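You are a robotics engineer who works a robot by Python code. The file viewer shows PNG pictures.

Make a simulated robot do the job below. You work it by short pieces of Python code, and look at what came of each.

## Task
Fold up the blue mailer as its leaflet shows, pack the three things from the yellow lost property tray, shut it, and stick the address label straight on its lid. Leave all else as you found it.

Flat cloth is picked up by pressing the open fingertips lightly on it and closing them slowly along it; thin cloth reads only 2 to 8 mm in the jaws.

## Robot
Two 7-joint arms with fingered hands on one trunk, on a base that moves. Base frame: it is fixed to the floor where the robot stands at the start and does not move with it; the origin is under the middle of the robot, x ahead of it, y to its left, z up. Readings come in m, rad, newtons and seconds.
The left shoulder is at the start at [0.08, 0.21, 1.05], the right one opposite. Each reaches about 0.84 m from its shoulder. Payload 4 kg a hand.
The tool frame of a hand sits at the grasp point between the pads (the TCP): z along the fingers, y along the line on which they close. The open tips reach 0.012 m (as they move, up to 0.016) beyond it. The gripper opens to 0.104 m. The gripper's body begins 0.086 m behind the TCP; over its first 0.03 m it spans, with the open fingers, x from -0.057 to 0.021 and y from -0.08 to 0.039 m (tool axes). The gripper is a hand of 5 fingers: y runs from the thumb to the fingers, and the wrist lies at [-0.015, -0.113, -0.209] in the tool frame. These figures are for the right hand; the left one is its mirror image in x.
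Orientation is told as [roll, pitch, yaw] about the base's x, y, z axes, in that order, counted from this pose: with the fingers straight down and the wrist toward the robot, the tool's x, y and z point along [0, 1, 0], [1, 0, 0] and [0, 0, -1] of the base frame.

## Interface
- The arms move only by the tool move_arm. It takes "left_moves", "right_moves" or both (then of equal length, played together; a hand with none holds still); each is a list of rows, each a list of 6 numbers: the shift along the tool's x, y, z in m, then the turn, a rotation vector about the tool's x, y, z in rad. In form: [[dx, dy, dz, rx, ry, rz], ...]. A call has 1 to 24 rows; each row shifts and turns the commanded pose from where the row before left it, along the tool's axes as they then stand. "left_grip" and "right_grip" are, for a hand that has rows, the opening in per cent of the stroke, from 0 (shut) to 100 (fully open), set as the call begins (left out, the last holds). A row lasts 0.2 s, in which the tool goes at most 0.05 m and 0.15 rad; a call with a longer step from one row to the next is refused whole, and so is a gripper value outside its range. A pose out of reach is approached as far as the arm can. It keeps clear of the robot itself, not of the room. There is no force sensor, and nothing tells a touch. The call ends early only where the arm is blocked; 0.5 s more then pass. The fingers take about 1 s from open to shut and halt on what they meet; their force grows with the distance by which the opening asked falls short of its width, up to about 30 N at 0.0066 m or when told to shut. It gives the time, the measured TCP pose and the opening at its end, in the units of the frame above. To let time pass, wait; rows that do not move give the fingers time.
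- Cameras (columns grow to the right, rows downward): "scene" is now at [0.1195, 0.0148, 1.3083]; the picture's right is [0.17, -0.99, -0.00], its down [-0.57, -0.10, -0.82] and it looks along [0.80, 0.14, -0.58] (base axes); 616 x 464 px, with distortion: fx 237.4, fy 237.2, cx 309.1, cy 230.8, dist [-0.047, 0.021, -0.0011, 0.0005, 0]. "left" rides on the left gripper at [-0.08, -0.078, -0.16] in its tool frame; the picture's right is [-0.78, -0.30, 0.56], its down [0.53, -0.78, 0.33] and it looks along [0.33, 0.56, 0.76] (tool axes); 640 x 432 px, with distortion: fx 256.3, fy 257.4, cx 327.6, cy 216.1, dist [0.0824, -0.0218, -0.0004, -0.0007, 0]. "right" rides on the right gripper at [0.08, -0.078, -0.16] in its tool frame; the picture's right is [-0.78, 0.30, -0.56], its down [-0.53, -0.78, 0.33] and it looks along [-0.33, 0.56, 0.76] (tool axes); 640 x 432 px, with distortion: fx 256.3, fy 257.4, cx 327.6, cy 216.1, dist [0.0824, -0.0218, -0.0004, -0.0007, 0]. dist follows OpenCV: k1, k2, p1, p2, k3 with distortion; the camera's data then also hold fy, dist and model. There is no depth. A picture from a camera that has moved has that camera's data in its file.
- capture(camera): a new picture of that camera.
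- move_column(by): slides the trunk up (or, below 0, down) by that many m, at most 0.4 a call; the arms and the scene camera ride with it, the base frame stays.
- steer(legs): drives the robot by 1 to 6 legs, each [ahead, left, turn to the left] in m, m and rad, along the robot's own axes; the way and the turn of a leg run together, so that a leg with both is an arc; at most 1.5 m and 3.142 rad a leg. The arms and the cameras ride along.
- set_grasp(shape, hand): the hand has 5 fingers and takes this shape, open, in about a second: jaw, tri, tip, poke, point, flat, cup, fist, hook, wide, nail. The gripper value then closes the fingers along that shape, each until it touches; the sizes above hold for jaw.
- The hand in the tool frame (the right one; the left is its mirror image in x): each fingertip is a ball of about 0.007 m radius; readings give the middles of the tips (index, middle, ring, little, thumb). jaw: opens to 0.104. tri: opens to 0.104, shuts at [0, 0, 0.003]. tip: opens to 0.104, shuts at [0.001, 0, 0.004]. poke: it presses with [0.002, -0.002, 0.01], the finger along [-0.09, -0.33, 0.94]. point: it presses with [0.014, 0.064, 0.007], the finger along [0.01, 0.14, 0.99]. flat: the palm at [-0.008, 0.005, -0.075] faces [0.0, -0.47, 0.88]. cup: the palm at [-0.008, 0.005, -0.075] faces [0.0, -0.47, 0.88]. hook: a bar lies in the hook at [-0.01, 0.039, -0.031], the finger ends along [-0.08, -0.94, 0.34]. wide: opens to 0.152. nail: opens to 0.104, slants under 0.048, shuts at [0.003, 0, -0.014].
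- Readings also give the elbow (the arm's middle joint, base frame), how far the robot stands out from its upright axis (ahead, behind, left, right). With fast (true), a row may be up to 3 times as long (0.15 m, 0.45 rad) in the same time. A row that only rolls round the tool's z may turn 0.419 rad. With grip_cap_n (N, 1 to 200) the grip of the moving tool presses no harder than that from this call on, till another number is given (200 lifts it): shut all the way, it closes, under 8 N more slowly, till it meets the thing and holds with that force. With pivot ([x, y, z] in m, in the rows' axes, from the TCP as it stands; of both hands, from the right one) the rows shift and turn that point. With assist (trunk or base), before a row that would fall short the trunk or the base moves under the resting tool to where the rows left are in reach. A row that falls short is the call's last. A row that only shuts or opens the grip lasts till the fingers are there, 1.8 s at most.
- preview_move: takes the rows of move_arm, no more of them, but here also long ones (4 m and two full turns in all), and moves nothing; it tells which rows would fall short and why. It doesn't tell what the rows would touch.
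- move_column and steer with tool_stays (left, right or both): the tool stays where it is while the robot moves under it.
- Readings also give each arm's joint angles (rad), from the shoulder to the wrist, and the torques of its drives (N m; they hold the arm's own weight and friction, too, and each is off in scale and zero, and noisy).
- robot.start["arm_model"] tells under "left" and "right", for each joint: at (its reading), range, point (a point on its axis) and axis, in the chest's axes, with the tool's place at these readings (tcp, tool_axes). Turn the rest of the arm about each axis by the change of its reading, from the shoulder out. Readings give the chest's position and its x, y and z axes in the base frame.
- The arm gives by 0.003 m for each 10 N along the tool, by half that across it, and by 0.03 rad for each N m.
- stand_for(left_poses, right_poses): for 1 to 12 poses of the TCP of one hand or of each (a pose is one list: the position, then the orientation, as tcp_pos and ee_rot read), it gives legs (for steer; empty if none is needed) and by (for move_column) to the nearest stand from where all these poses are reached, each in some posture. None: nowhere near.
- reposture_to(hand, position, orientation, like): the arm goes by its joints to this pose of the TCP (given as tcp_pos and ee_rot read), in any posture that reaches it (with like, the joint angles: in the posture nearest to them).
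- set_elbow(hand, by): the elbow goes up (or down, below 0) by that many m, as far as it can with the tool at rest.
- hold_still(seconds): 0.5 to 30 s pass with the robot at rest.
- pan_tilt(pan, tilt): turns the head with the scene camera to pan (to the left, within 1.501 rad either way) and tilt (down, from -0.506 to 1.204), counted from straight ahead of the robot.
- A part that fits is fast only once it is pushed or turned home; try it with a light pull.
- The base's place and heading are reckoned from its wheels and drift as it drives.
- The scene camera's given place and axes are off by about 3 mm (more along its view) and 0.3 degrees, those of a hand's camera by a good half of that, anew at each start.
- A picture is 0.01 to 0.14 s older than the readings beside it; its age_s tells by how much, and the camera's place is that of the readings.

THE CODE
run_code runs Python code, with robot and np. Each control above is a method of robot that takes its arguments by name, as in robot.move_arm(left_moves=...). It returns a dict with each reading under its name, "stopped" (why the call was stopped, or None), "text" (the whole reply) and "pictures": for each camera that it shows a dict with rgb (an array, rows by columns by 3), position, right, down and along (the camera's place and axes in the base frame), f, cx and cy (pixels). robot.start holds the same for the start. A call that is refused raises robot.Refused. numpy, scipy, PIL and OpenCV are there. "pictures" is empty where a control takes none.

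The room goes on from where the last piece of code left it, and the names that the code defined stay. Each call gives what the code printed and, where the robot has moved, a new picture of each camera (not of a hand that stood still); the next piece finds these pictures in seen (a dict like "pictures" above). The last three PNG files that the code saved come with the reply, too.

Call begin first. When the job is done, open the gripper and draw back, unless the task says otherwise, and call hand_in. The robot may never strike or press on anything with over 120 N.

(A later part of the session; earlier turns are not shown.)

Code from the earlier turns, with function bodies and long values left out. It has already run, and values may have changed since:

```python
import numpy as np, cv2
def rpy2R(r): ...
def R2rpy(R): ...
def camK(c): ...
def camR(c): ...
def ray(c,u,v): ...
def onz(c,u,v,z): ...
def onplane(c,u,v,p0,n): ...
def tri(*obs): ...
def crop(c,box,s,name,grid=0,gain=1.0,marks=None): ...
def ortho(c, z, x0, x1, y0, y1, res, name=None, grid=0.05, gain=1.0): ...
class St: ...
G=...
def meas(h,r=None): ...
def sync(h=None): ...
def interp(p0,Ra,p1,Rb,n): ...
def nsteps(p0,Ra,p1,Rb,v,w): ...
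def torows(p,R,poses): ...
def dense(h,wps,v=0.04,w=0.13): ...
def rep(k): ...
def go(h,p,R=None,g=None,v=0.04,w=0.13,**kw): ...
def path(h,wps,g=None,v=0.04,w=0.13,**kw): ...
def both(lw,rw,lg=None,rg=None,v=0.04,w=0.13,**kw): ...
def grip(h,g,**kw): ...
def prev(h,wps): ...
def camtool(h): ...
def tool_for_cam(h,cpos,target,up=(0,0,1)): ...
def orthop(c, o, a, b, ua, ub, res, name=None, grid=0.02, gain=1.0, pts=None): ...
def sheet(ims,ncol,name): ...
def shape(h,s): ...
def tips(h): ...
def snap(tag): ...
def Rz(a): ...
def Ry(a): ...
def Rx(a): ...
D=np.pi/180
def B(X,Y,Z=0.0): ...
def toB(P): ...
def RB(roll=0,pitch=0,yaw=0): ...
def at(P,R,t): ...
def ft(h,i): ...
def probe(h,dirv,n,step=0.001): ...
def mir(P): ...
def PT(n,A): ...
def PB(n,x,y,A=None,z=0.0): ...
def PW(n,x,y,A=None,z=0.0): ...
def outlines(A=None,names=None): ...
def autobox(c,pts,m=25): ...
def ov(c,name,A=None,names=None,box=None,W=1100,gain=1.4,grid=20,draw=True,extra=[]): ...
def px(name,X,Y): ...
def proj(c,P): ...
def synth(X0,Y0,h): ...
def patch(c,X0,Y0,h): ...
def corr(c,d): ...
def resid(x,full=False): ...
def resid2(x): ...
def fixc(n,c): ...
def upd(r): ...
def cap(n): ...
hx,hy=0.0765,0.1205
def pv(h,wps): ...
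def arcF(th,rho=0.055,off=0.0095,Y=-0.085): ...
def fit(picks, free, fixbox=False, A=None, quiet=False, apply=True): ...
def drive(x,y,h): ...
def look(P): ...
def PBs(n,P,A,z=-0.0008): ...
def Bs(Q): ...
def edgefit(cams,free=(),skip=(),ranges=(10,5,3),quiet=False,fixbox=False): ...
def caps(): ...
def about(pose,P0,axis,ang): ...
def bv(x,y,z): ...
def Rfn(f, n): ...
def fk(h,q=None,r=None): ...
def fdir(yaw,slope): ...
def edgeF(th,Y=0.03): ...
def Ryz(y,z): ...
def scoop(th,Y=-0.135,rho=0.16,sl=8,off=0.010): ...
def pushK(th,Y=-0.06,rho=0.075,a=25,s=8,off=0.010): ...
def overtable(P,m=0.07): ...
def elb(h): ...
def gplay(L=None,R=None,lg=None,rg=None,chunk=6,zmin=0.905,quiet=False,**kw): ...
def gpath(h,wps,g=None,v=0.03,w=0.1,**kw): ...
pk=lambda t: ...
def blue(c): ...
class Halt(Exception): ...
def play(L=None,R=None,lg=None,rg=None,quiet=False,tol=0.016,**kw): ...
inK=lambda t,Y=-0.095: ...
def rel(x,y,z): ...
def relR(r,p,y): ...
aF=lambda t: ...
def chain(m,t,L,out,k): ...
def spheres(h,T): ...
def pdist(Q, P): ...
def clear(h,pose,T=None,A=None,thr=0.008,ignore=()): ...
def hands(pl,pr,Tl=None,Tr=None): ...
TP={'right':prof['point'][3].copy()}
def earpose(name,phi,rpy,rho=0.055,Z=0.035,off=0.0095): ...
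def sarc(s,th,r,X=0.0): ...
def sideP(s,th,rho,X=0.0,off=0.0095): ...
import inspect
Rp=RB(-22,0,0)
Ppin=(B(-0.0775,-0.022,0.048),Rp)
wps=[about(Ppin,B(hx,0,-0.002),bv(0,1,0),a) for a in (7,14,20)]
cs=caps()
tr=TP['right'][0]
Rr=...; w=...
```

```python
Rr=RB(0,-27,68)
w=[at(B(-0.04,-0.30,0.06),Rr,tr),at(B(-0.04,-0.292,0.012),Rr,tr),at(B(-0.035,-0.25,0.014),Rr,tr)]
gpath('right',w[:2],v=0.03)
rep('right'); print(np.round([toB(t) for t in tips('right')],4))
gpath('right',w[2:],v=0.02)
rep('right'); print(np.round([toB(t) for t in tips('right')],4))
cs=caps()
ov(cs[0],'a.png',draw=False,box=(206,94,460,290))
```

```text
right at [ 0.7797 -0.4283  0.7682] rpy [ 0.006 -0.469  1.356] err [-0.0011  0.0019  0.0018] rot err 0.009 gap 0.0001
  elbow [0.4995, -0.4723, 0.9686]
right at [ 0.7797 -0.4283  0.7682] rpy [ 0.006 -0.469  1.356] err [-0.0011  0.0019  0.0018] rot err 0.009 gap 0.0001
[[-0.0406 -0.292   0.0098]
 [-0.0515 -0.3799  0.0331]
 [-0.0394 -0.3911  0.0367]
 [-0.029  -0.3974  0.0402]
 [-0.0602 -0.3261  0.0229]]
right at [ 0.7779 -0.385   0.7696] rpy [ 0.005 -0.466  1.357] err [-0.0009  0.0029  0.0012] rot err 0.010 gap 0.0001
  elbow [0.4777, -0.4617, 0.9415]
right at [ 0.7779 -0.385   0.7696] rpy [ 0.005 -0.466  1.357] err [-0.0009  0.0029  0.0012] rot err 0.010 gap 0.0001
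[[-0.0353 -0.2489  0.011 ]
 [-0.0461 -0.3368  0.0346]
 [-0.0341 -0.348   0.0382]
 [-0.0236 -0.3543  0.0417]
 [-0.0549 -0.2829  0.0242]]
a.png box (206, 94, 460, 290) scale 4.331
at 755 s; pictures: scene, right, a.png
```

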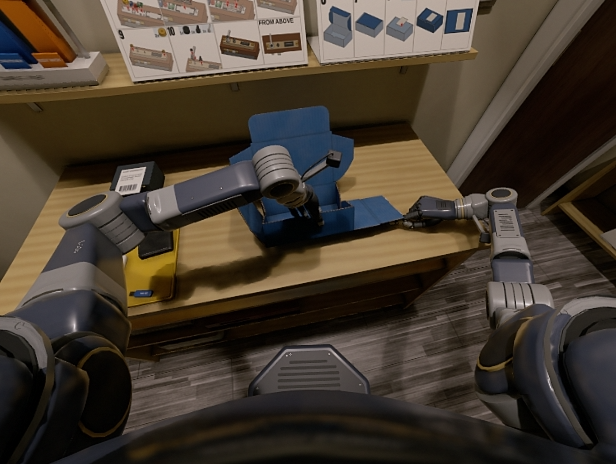

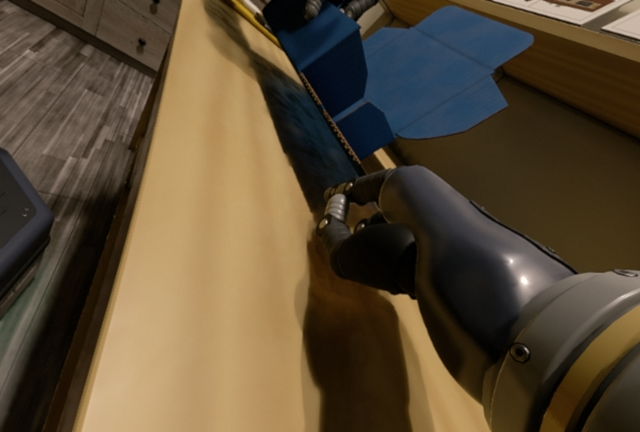

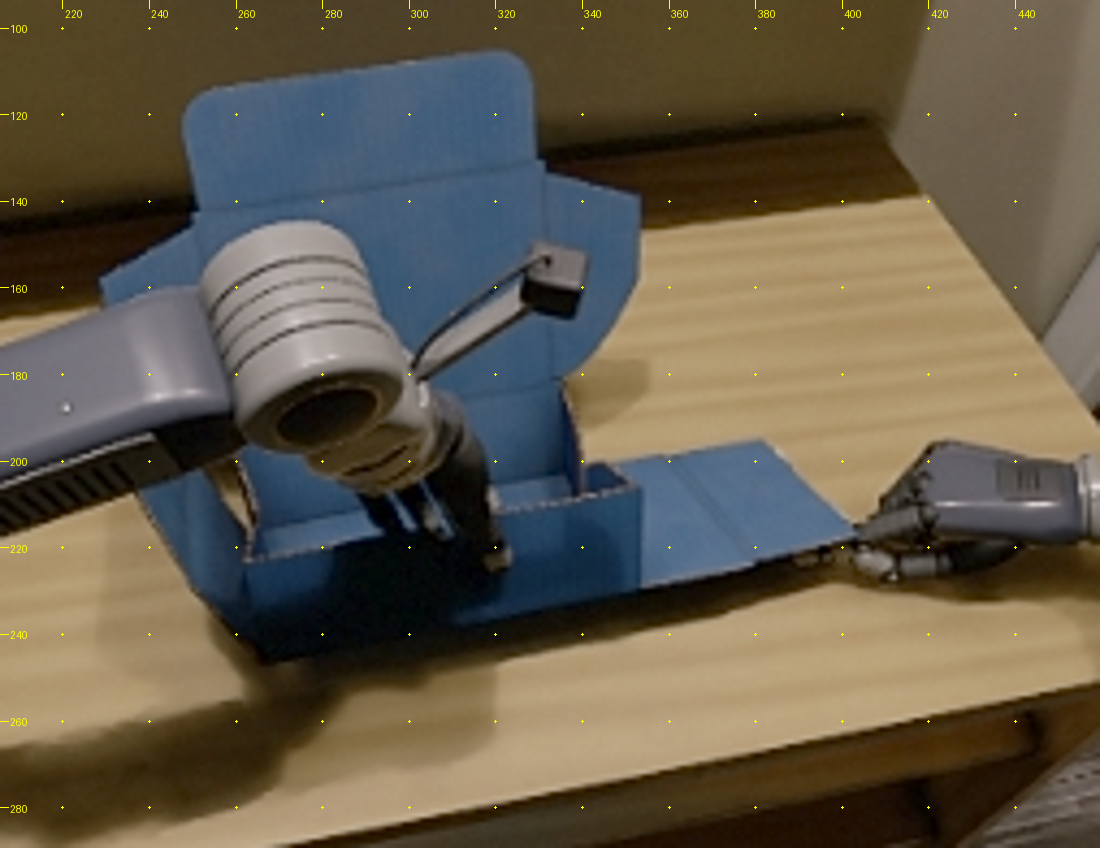

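```python
wps=[about(Ppin,B(hx,0,-0.002),bv(0,1,0),a) for a in (14,7,0)]
path('left',wps,v=0.02,w=0.06)
grip('left',0,grip_cap_n=25)
go('left',Ppin[0]-np.array([0,0,0.002]),Rp)
rep('left')
cs=caps(); ov(cs[0],'a.png',box=(206,94,460,290))
w=[at(sideP(-1,t,r,-0.035),Rr,tr) for t,r in ((15,.128),(25,.124),(40,.118),(55,.112))]
for q in w: print(clear('right',q,ignore=('IR','SR','rR')), hands(G.cmd['left'],q))
gpath('right',w,v=0.02)
rep('right'); rep('left')
cs=caps(); A=dict(G.A); A['SR']=52
ov(cs[0],'b.png',A=A,box=(206,94,460,290)); ov(cs[1],'c.png',A=A)
```

```text
left at [ 0.6974 -0.1136  0.8313] rpy [-0.378  0.003  0.165] err [-0.001  -0.0013  0.0003] rot err 0.007 gap 0.0003
left at [ 0.6972 -0.1135  0.8306] rpy [-0.378  0.003  0.165] err [-0.0012 -0.0012 -0.0004] rot err 0.007 gap 0.0003
left at [ 0.6969 -0.1135  0.8309] rpy [-0.378  0.003  0.164] err [-0.0015 -0.0012  0.0019] rot err 0.007 gap 0.0003
left at [ 0.6969 -0.1135  0.8309] rpy [-0.378  0.003  0.164] err [-0.0015 -0.0012  0.0019] rot err 0.007 gap 0.0003
a.png box (206, 94, 460, 290) scale 4.331
[] indextip/indextip 206
[] indextip/indextip 195
[] indextip/indextip 177
[] index2/indextip 157
right at [ 0.7687 -0.3301  0.8418] rpy [ 0.004 -0.475  1.355] err [-0.0007  0.0011  0.0011] rot err 0.007 gap 0.096
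  elbow [0.4532, -0.4526, 0.9208]
right at [ 0.7687 -0.3301  0.8418] rpy [ 0.004 -0.475  1.355] err [-0.0007  0.0011  0.0011] rot err 0.007 gap 0.096
left at [ 0.6974 -0.1122  0.8306] rpy [-0.376  0.003  0.164] err [-0.001   0.0001  0.0016] rot err 0.009 gap 0.0003
b.png box (206, 94, 460, 290) scale 4.331
c.png box (0, 0, 640, 374) scale 1.719
at 761 s; pictures: scene, right, left, a.png, b.png, c.png
```

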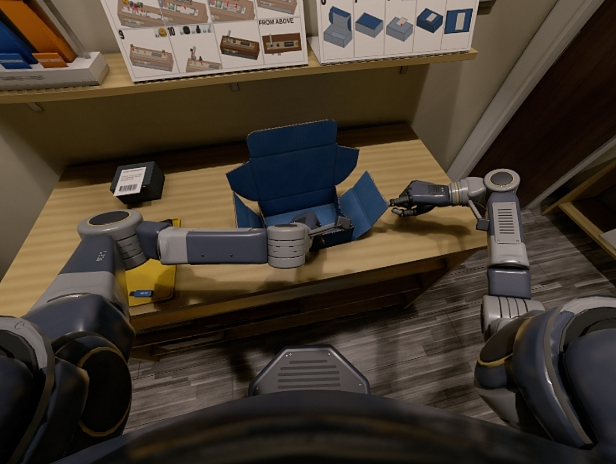

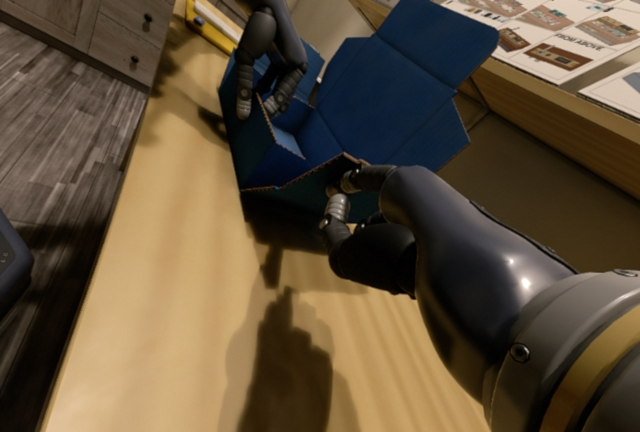

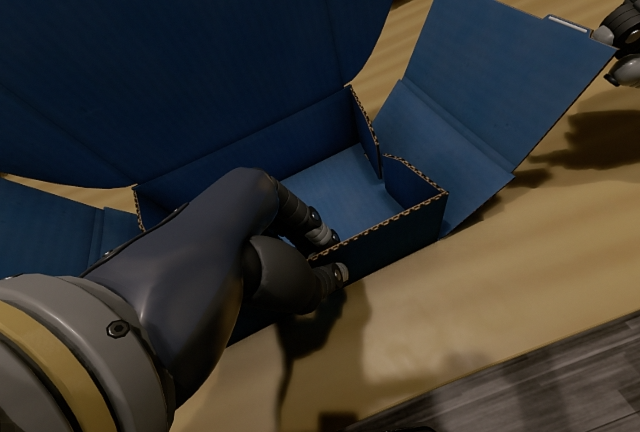

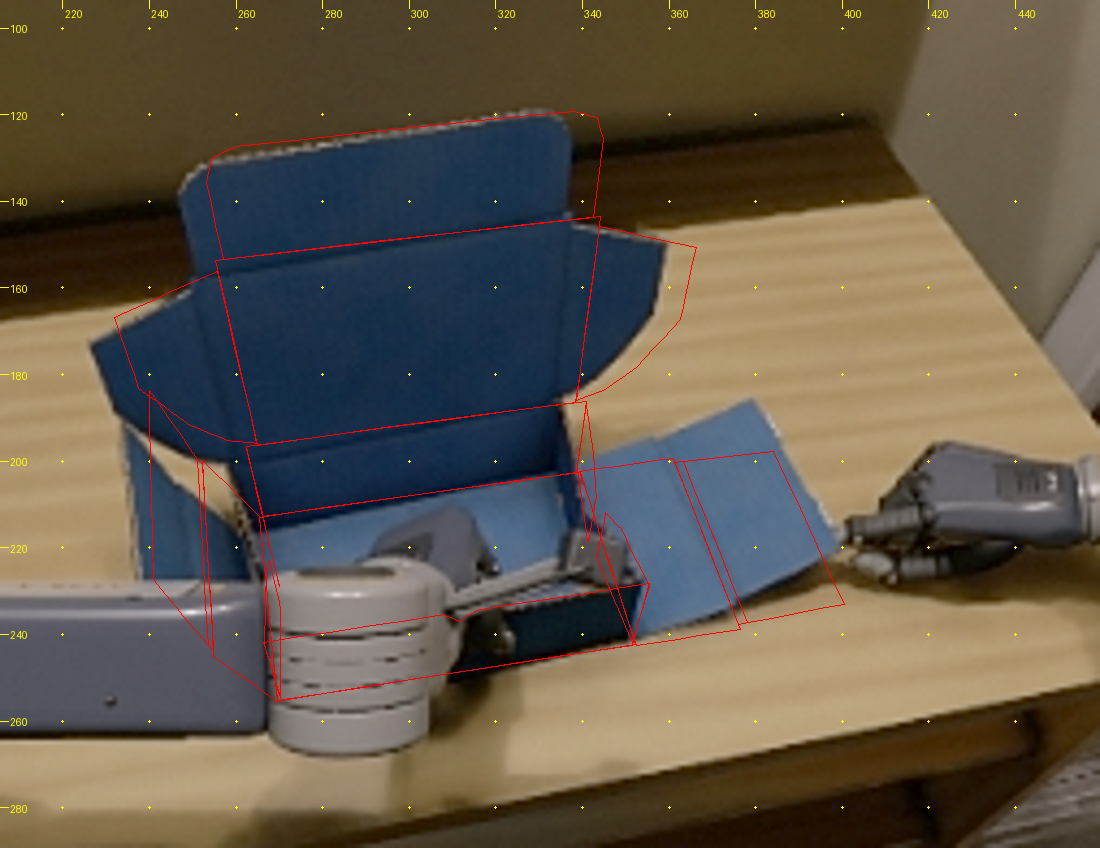

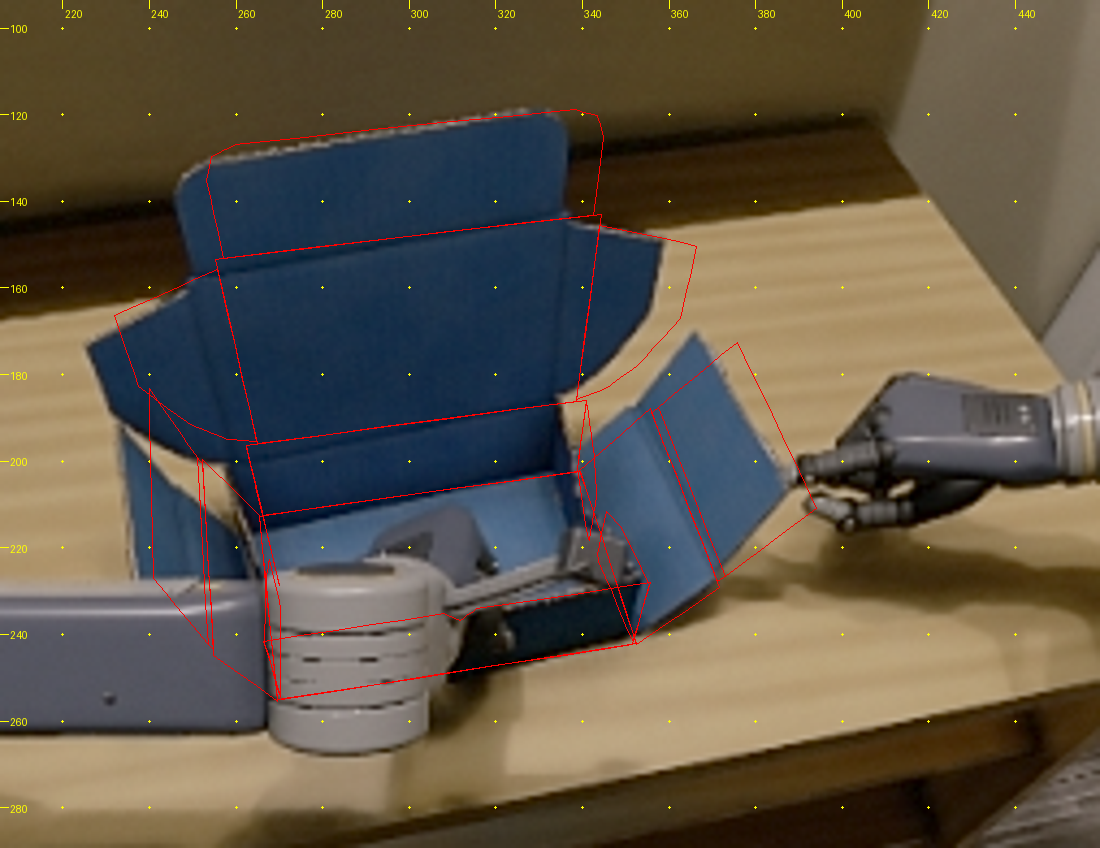

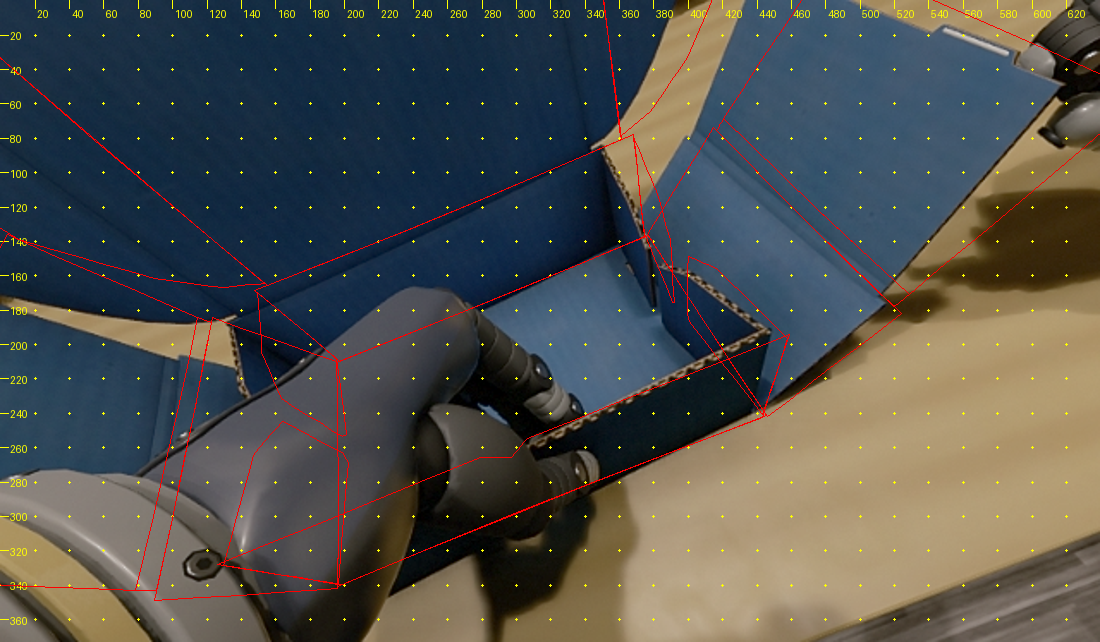

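```python
hold=None
robot.hold_still(seconds=3)
w=[at(sideP(-1,t,r,-0.035),Rr,tr) for t,r in ((40,.12),(25,.128),(12,.135))]
gpath('right',w,v=0.02)
grip('left',30,grip_cap_n=25)
go('left',B(-0.0775,-0.022,0.15),Rp)
cs=caps(); G.A['SR']=25; G.A['rR']=5; G.A['IR']=5
edgefit(cs,free=('SR','rR','IR','K','SL'),skip=('F','eFL','eFR','base'))
ov(cs[0],'a.png',box=(206,94,460,290)); ov(cs[1],'b.png'); ov(cs[2],'c.png')
```

```text
right at [ 0.7799 -0.3922  0.7747] rpy [ 0.007 -0.476  1.356] err [0.0003 0.0002 0.0015] rot err 0.011 gap 0.096
  elbow [0.4819, -0.4645, 0.9434]
left at [ 0.696  -0.1141  0.8291] rpy [-0.378  0.004  0.165] err [-0.0024 -0.0018  0.0001] rot err 0.007 gap 0.0306
left at [ 0.6971 -0.1148  0.9351] rpy [-0.376  0.003  0.164] err [-0.0013 -0.0025  0.0021] rot err 0.009 gap 0.0308
box [ 0.7619 -0.0698  0.2561] {'SR': (29.6, 34), 'rR': (0.9, 0), 'IR': (-4.6, 68), 'K': (87.8, 6), 'SL': (66.3, 24)} n 347 med res 0.37
a.png box (206, 94, 460, 290) scale 4.331
b.png box (0, 0, 577, 412) scale 1.906
c.png box (208, 0, 544, 212) scale 3.274
at 768 s; pictures: scene, right, left, a.png, b.png, c.png
```

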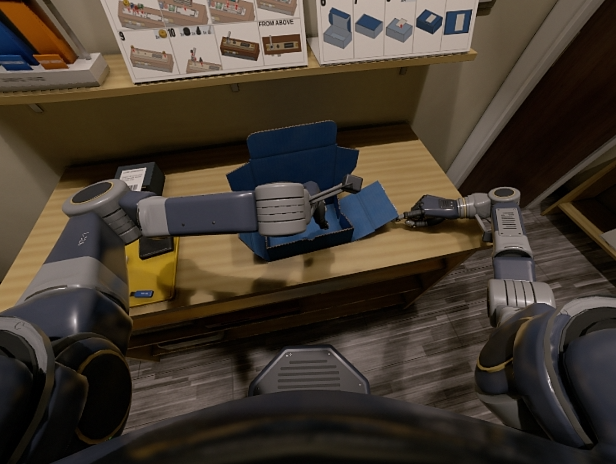

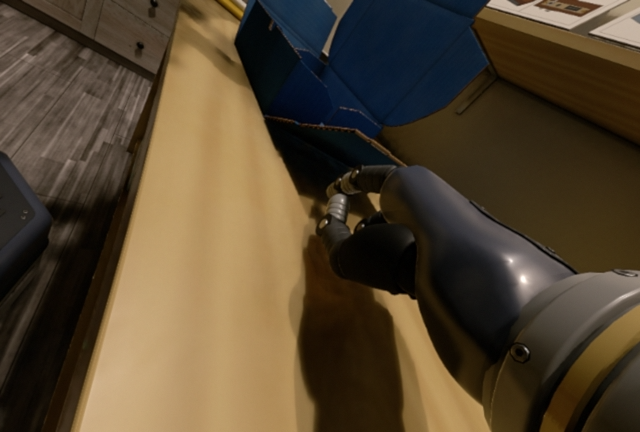

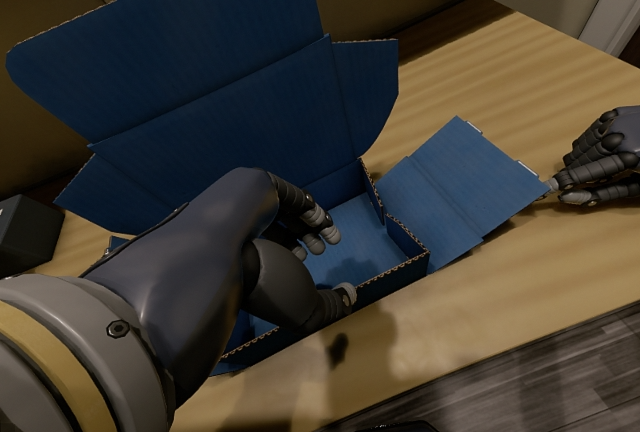

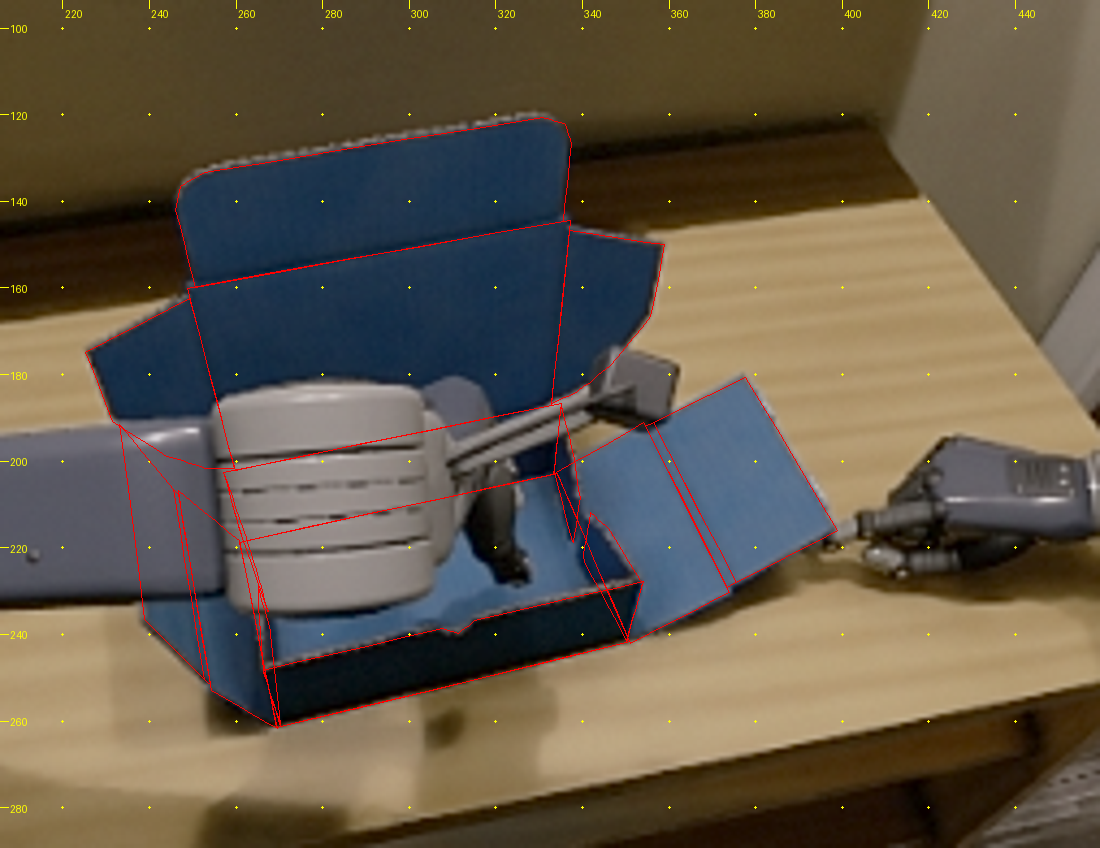

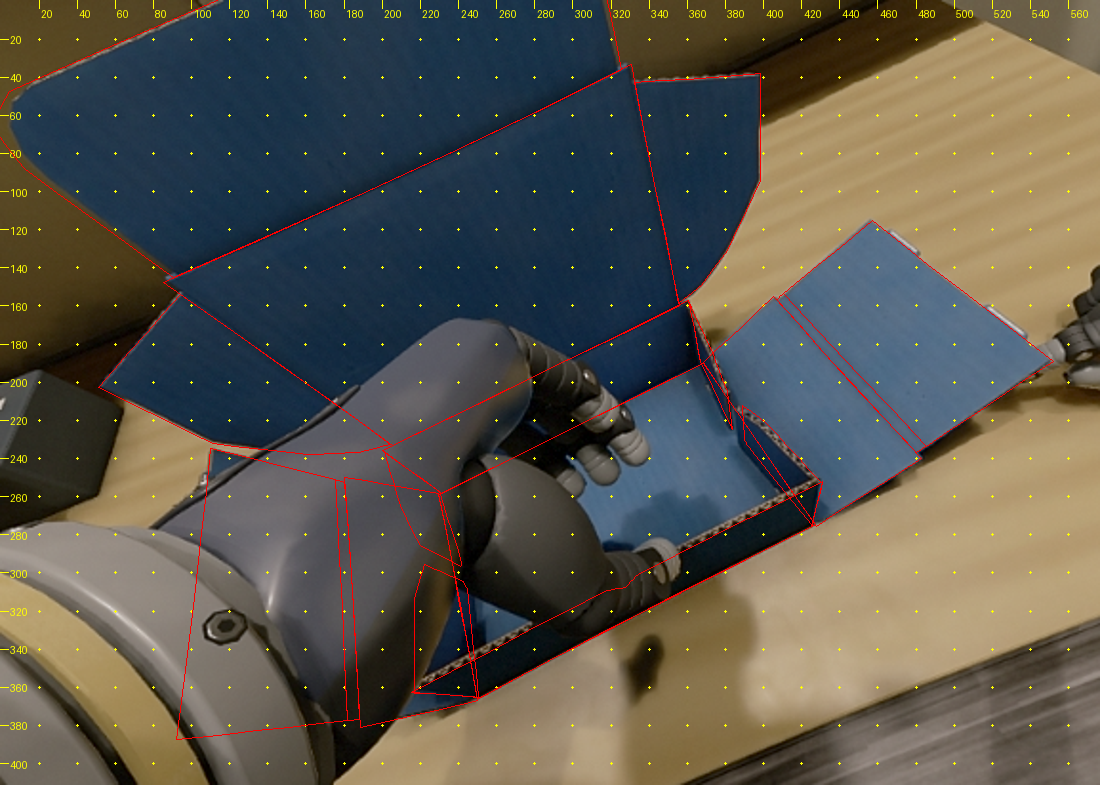

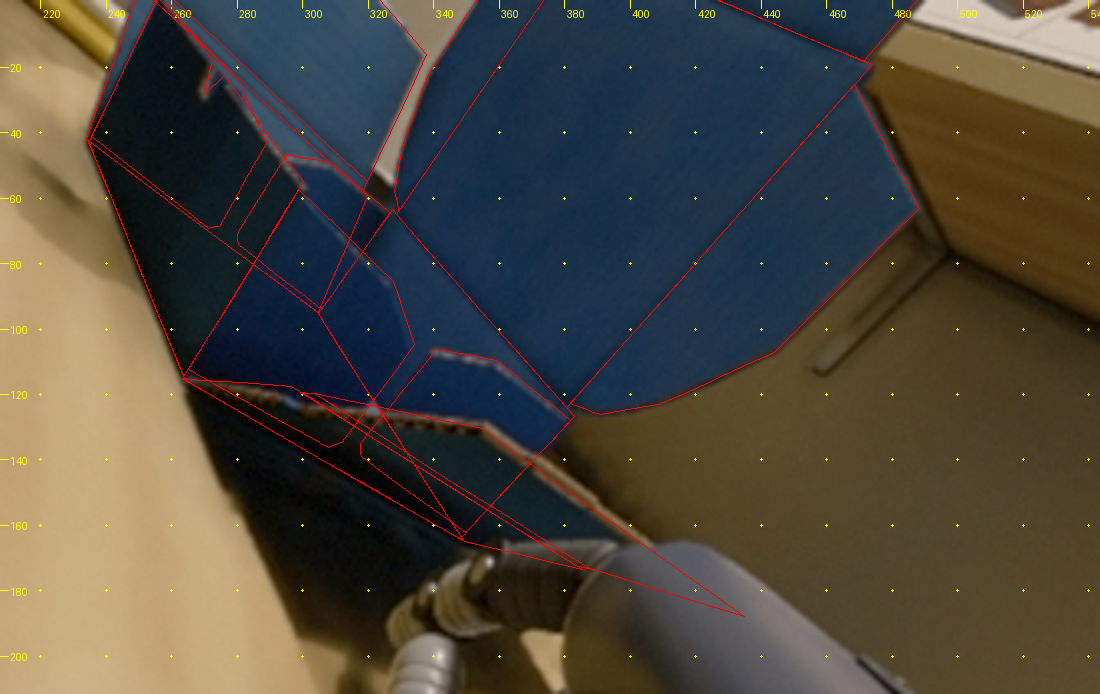

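```python
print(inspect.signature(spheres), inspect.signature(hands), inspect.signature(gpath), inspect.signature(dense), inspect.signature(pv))
def rollP(s,S,psi,rho,X=0.0,off=0.0095):
    # point off the outer face of inner panel; S side wall angle, psi total roll
    u=lambda a:np.array([np.cos(a*D),np.sin(a*D)])
    H=np.array([hy,0])+0.0735*u(S)+0.0065*u(S+psi/2)
    P=H+rho*u(S+psi)+off*u(S+psi-90)
    return B(X,s*P[0],P[1])
def AA(s,S,psi,A=None):
    A=dict(G.A if A is None else A); k='L' if s>0 else 'R'
    A['S'+k]=S; A['r'+k]=psi/2; A['I'+k]=psi/2; return A
print(np.round([toB(t) for t in tips('left')],4))
Rh=RB(0,0,-88)
wl=[(B(-0.05,0.0,0.17),RB(-10,0,-45)),(B(-0.015,0.035,0.15),Rh),(B(-0.015,0.035,0.08),Rh),(B(-0.015,0.035,0.004),Rh)]
for q in wl: print(clear('left',q,thr=0.02))
print(pv('left',wl))
seq=[(30,5,.045,-27),(45,15,.045,-27),(60,18,.045,-32),(75,20,.045,-40),(90,20,.045,-50),(90,40,.045,-50),(90,60,.047,-40),(90,80,.05,-25),(90,100,.05,-12),(90,118,.05,-5)]
for S,psi,rho,pit in seq:
    q=at(rollP(-1,S,psi,rho,-0.005),RB(0,pit,72),tr)
    print(S,psi,clear('right',q,A=AA(-1,S,psi)),hands(wl[-1],q))
```

```text
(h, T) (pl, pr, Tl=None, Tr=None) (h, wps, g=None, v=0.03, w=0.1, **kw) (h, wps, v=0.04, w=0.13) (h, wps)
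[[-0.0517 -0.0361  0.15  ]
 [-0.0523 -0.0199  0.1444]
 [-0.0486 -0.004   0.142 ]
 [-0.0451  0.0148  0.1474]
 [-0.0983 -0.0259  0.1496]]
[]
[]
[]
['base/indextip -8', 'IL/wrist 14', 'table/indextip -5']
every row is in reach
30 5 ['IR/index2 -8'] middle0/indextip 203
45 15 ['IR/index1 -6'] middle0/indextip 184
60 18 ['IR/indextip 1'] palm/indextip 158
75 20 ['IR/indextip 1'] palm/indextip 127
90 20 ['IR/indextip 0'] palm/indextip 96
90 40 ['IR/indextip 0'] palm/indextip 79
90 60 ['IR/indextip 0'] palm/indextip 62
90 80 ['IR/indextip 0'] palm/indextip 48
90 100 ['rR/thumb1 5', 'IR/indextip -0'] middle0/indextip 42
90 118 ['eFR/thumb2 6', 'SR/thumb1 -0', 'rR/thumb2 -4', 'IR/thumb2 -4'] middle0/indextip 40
at 768 s; pictures: scene
```

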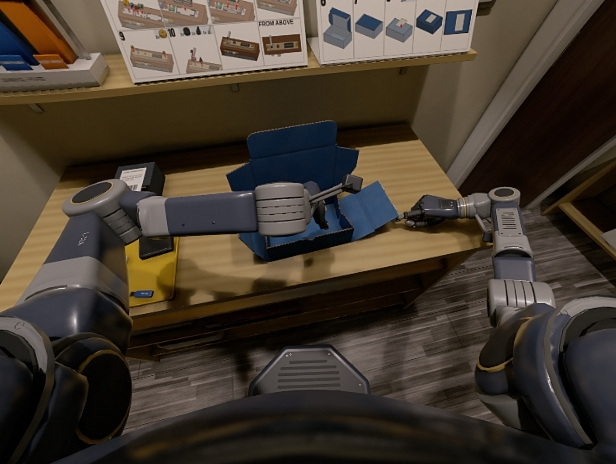

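```python
gpath('left',wl[:3],g=60,v=0.04)
print(np.round([toB(t) for t in tips('left')],4))
go('left',B(-0.015,0.035,0.02),Rh,v=0.02)
for z in (0.014,0.011,0.008,0.006):
    go('left',B(-0.015,0.035,z),Rh,v=0.01,quiet=True); print(z,np.round(toB(meas('left')[0]),4))
print(np.round([toB(t) for t in tips('left')],4))
for S,psi,rho in [(30,5,.055),(45,15,.055),(60,18,.05),(90,100,.05),(90,118,.05)]:
  for pit in ((-30,-38,-46) if S<90 else (-5,5,12)):
    q=at(rollP(-1,S,psi,rho,-0.005),RB(0,pit,72),tr)
    print(S,psi,pit,clear('right',q,A=AA(-1,S,psi)),hands(G.cmd['left'],q))
```

```text
left at [ 0.7392 -0.0409  0.8623] rpy [-0.003  0.007 -1.285] err [ 0.0007 -0.0012 -0.0007] rot err 0.009 gap 0.0605
  elbow [0.5562, 0.3241, 1.0555]
[[-0.0201 -0.0045  0.0746]
 [-0.0026 -0.0031  0.0747]
 [ 0.0136 -0.004   0.0785]
 [ 0.0289 -0.006   0.0905]
 [-0.0159  0.0723  0.0768]]
left at [ 0.7372 -0.0396  0.8046] rpy [-0.001  0.005 -1.285] err [-0.0013  0.0001  0.0016] rot err 0.007 gap 0.0605
0.014 [-0.0147  0.0355  0.015 ]
0.011 [-0.0158  0.0355  0.0128]
0.008 [-0.0166  0.0341  0.0123]
0.006 [-0.0169  0.0339  0.012 ]
[[-0.0223 -0.0044  0.0077]
 [-0.0046 -0.0032  0.0089]
 [ 0.0114 -0.0038  0.0118]
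 [ 0.0267 -0.0056  0.0238]
 [-0.0182  0.0724  0.009 ]]
30 5 -30 ['IR/index2 -8'] middle0/indextip 201
30 5 -38 ['IR/index2 -8'] middle0/indextip 201
30 5 -46 ['IR/index2 -6'] middle0/indextip 201
45 15 -30 ['IR/index2 -3'] middle0/indextip 180
45 15 -38 ['IR/index2 -1'] middle0/indextip 180
45 15 -46 ['IR/indextip 0'] middle0/indextip 180
60 18 -30 ['IR/indextip 0'] middle0/indextip 155
60 18 -38 ['IR/indextip 1'] middle0/indextip 154
60 18 -46 ['IR/indextip 1'] middle0/indextip 154
90 100 -5 ['IR/indextip -0'] middle0/indextip 34
90 100 5 ['IR/indextip 0'] middle0/indextip 34
90 100 12 ['IR/indextip 0'] middle0/index2 34
90 118 -5 ['eFR/thumb2 6', 'SR/thumb1 -0', 'rR/thumb2 -4', 'IR/thumb2 -4'] middle0/indextip 29
90 118 5 ['rR/thumb1 6', 'IR/indextip -0'] middle0/indextip 29
90 118 12 ['IR/indextip -0'] middle0/index2 29
at 777 s; pictures: scene, left
```

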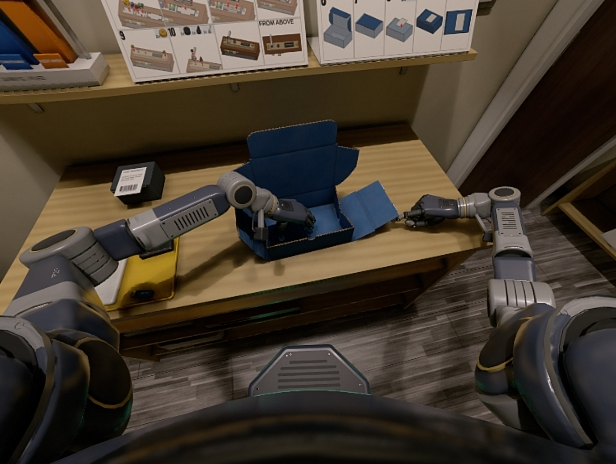

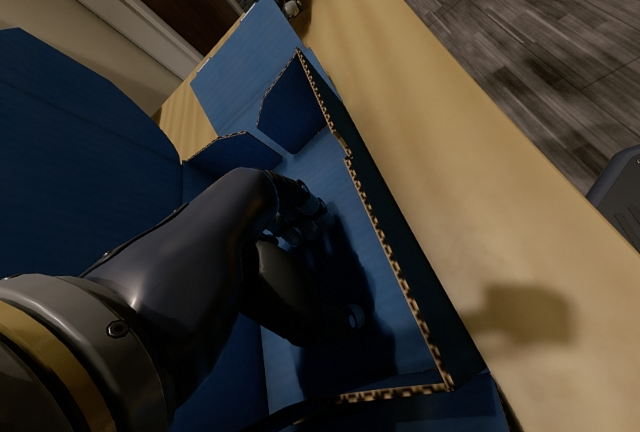

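```python
print(np.round(toB(tips('right')[0]),4))
seq=[(25,0,.055,-33),(35,8,.055,-38),(47,15,.055,-42),(60,18,.05,-42),(75,20,.045,-45),(84,20,.042,-48),(90,22,.04,-50)]
w=[at(rollP(-1,S,psi,rho,-0.008),RB(0,pit,68),tr) for S,psi,rho,pit in seq]
print(pv('right',w))
gpath('right',w,v=0.02)
robot.hold_still(seconds=4)
rep('right'); rep('left')
cs=caps(); G.A.update(AA(-1,90,22))
edgefit(cs,free=('SR','rR','IR'),skip=('F','eFL','eFR','base'))
ov(cs[0],'a.png',box=(206,94,460,290)); ov(cs[1],'b.png'); ov(cs[2],'c.png')
```

```text
[-0.0511 -0.2606  0.0215]
every row is in reach
right at [ 0.7911 -0.2224  0.8581] rpy [ 0.    -0.877  1.448] err [-0.      0.0007  0.0028] rot err 0.007 gap 0.0961
  elbow [0.4788, -0.4019, 0.9033]
right at [ 0.7911 -0.2224  0.8581] rpy [ 0.    -0.877  1.448] err [-0.      0.0007  0.0028] rot err 0.007 gap 0.0961
left at [ 0.7376 -0.0414  0.7951] rpy [ 0.001 -0.001 -1.283] err [-0.0009 -0.0017  0.0061] rot err 0.004 gap 0.058
box [ 0.7619 -0.07    0.2595] {'SR': (88.1, 57), 'rR': (25.9, 30), 'IR': (-0.9, 48)} n 327 med res 0.32
a.png box (206, 94, 460, 290) scale 4.331
b.png box (0, 0, 565, 432) scale 1.947
c.png box (137, 64, 502, 345) scale 3.014
at 786 s; pictures: scene, right, a.png, b.png, c.png
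```

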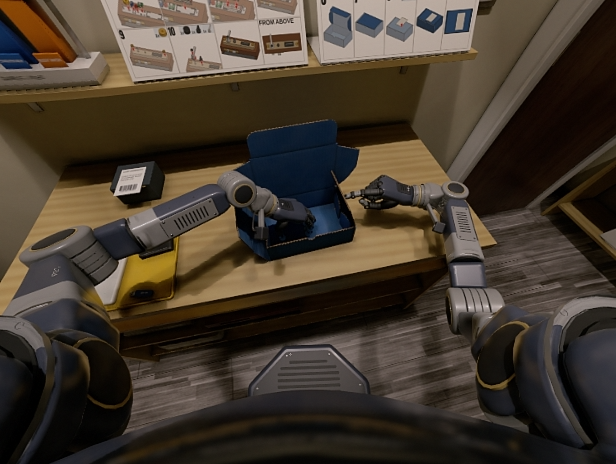

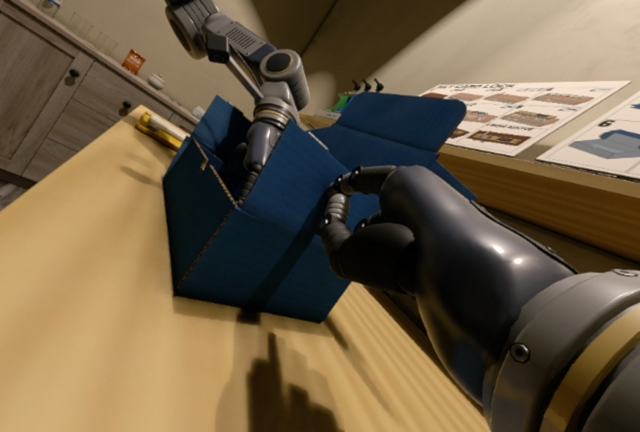

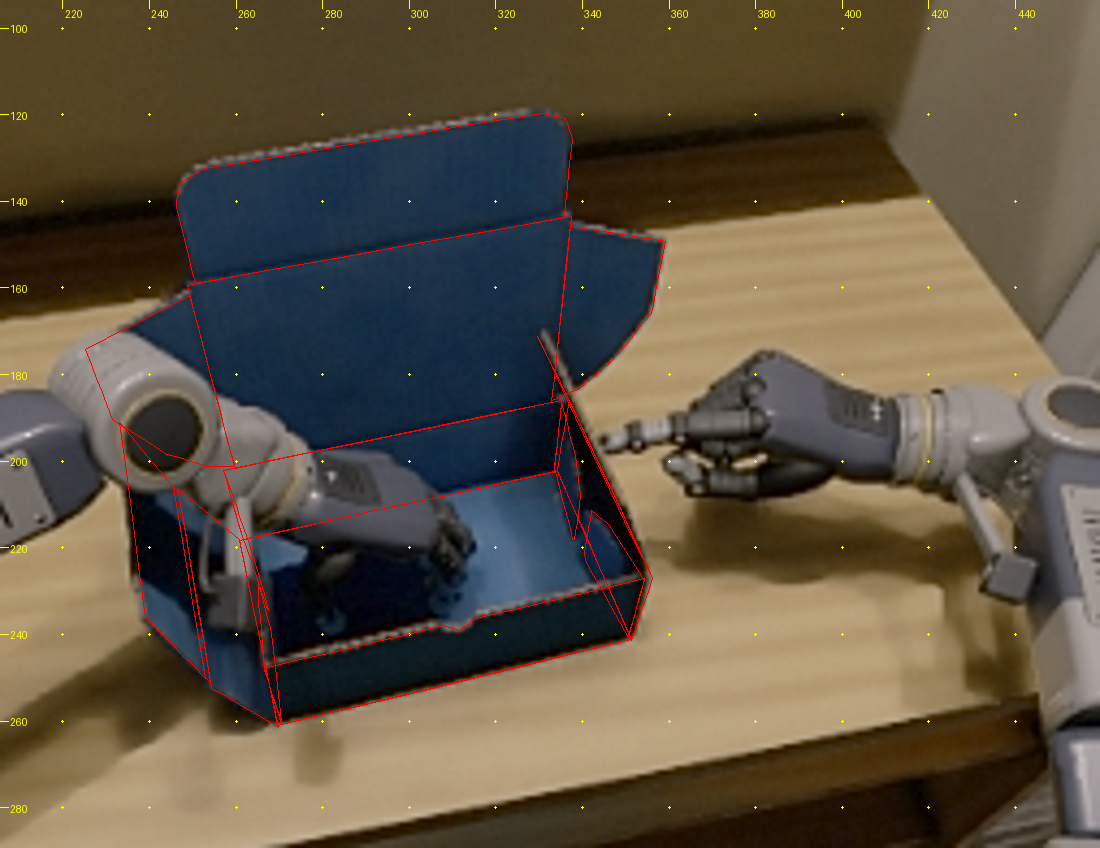

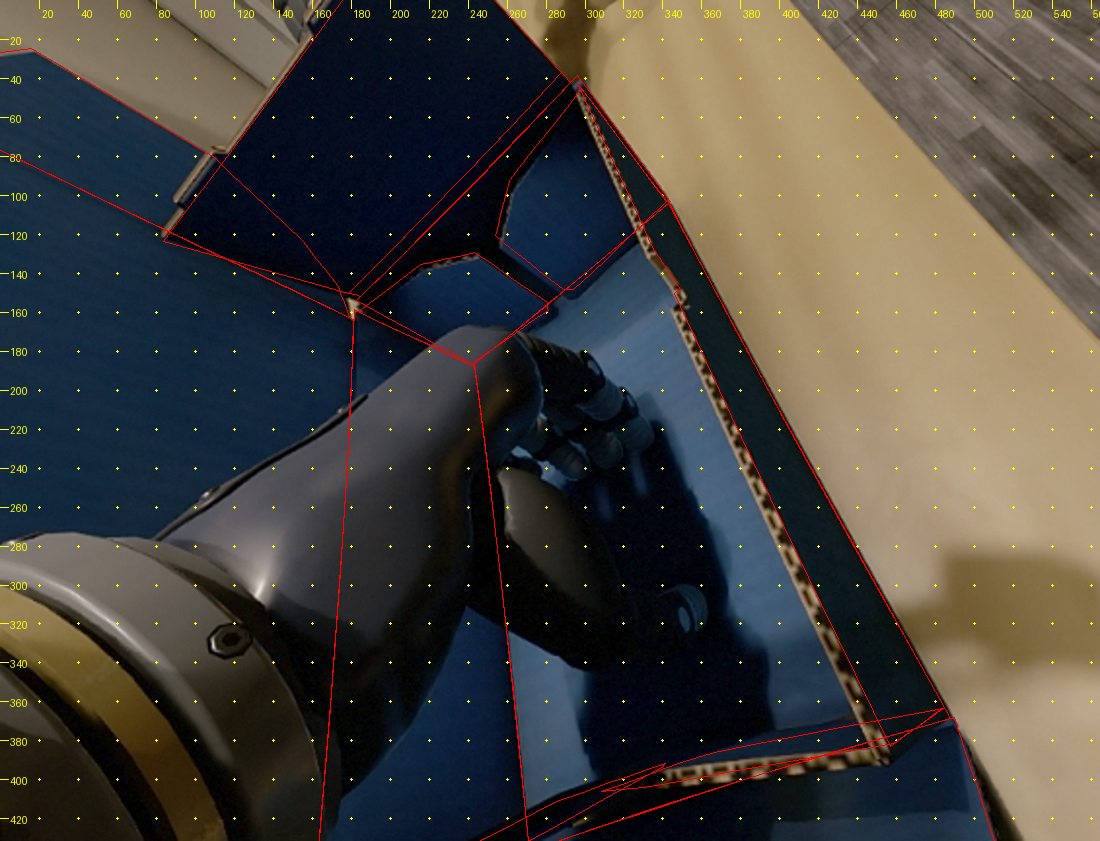

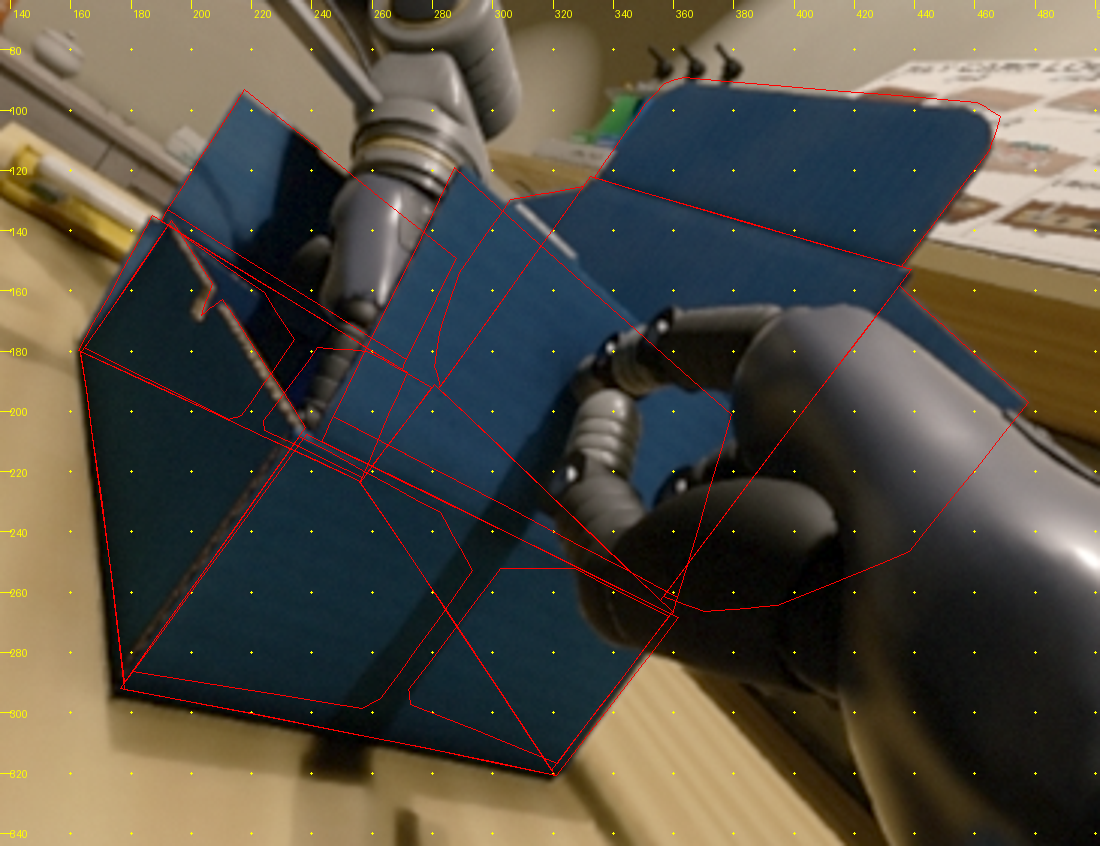

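```python
G.A.update(AA(-1,89,25))
seq=[(90,35,.044,-48),(90,48,.047,-42),(90,60,.05,-35),(90,72,.05,-25),(90,85,.05,-15)]
w=[at(rollP(-1,S,psi,rho,-0.004),RB(0,pit,68),tr) for S,psi,rho,pit in seq]
print(pv('right',w))
gpath('right',w,v=0.015)
rep('right'); rep('left')
cs=caps(); G.A.update(AA(-1,90,85))
edgefit(cs,free=('SR','rR','IR'),skip=('F','eFL','eFR','base'))
ov(cs[0],'a.png',box=(206,94,460,290),draw=False); ov(cs[1],'b.png',box=(100,0,400,220),draw=False,gain=2.5); ov(cs[2],'c.png',draw=False,gain=2)
```

```text
every row is in reach
right elbow 0.904 -> 0.929
right at [ 0.7801 -0.1957  0.8606] rpy [ 0.    -0.268  1.447] err [-0.0011  0.0022  0.0018] rot err 0.006 gap 0.0
  elbow [0.5131, -0.5119, 1.0468]
right at [ 0.7801 -0.1957  0.8606] rpy [ 0.    -0.268  1.447] err [-0.0011  0.0022  0.0018] rot err 0.006 gap 0.0
left at [ 0.7376 -0.0414  0.795 ] rpy [ 0.    -0.001 -1.283] err [-0.0009 -0.0017  0.006 ] rot err 0.003 gap 0.0579
box [ 0.7619 -0.0709  0.2598] {'SR': (91.2, 60), 'rR': (67.7, 61), 'IR': (11.8, 31)} n 338 med res 0.38
a.png box (206, 94, 460, 290) scale 4.331
b.png box (100, 0, 400, 220) scale 3.667
c.png box (177, 0, 640, 331) scale 2.376
at 790 s; pictures: scene, right, a.png, b.png, c.png
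```

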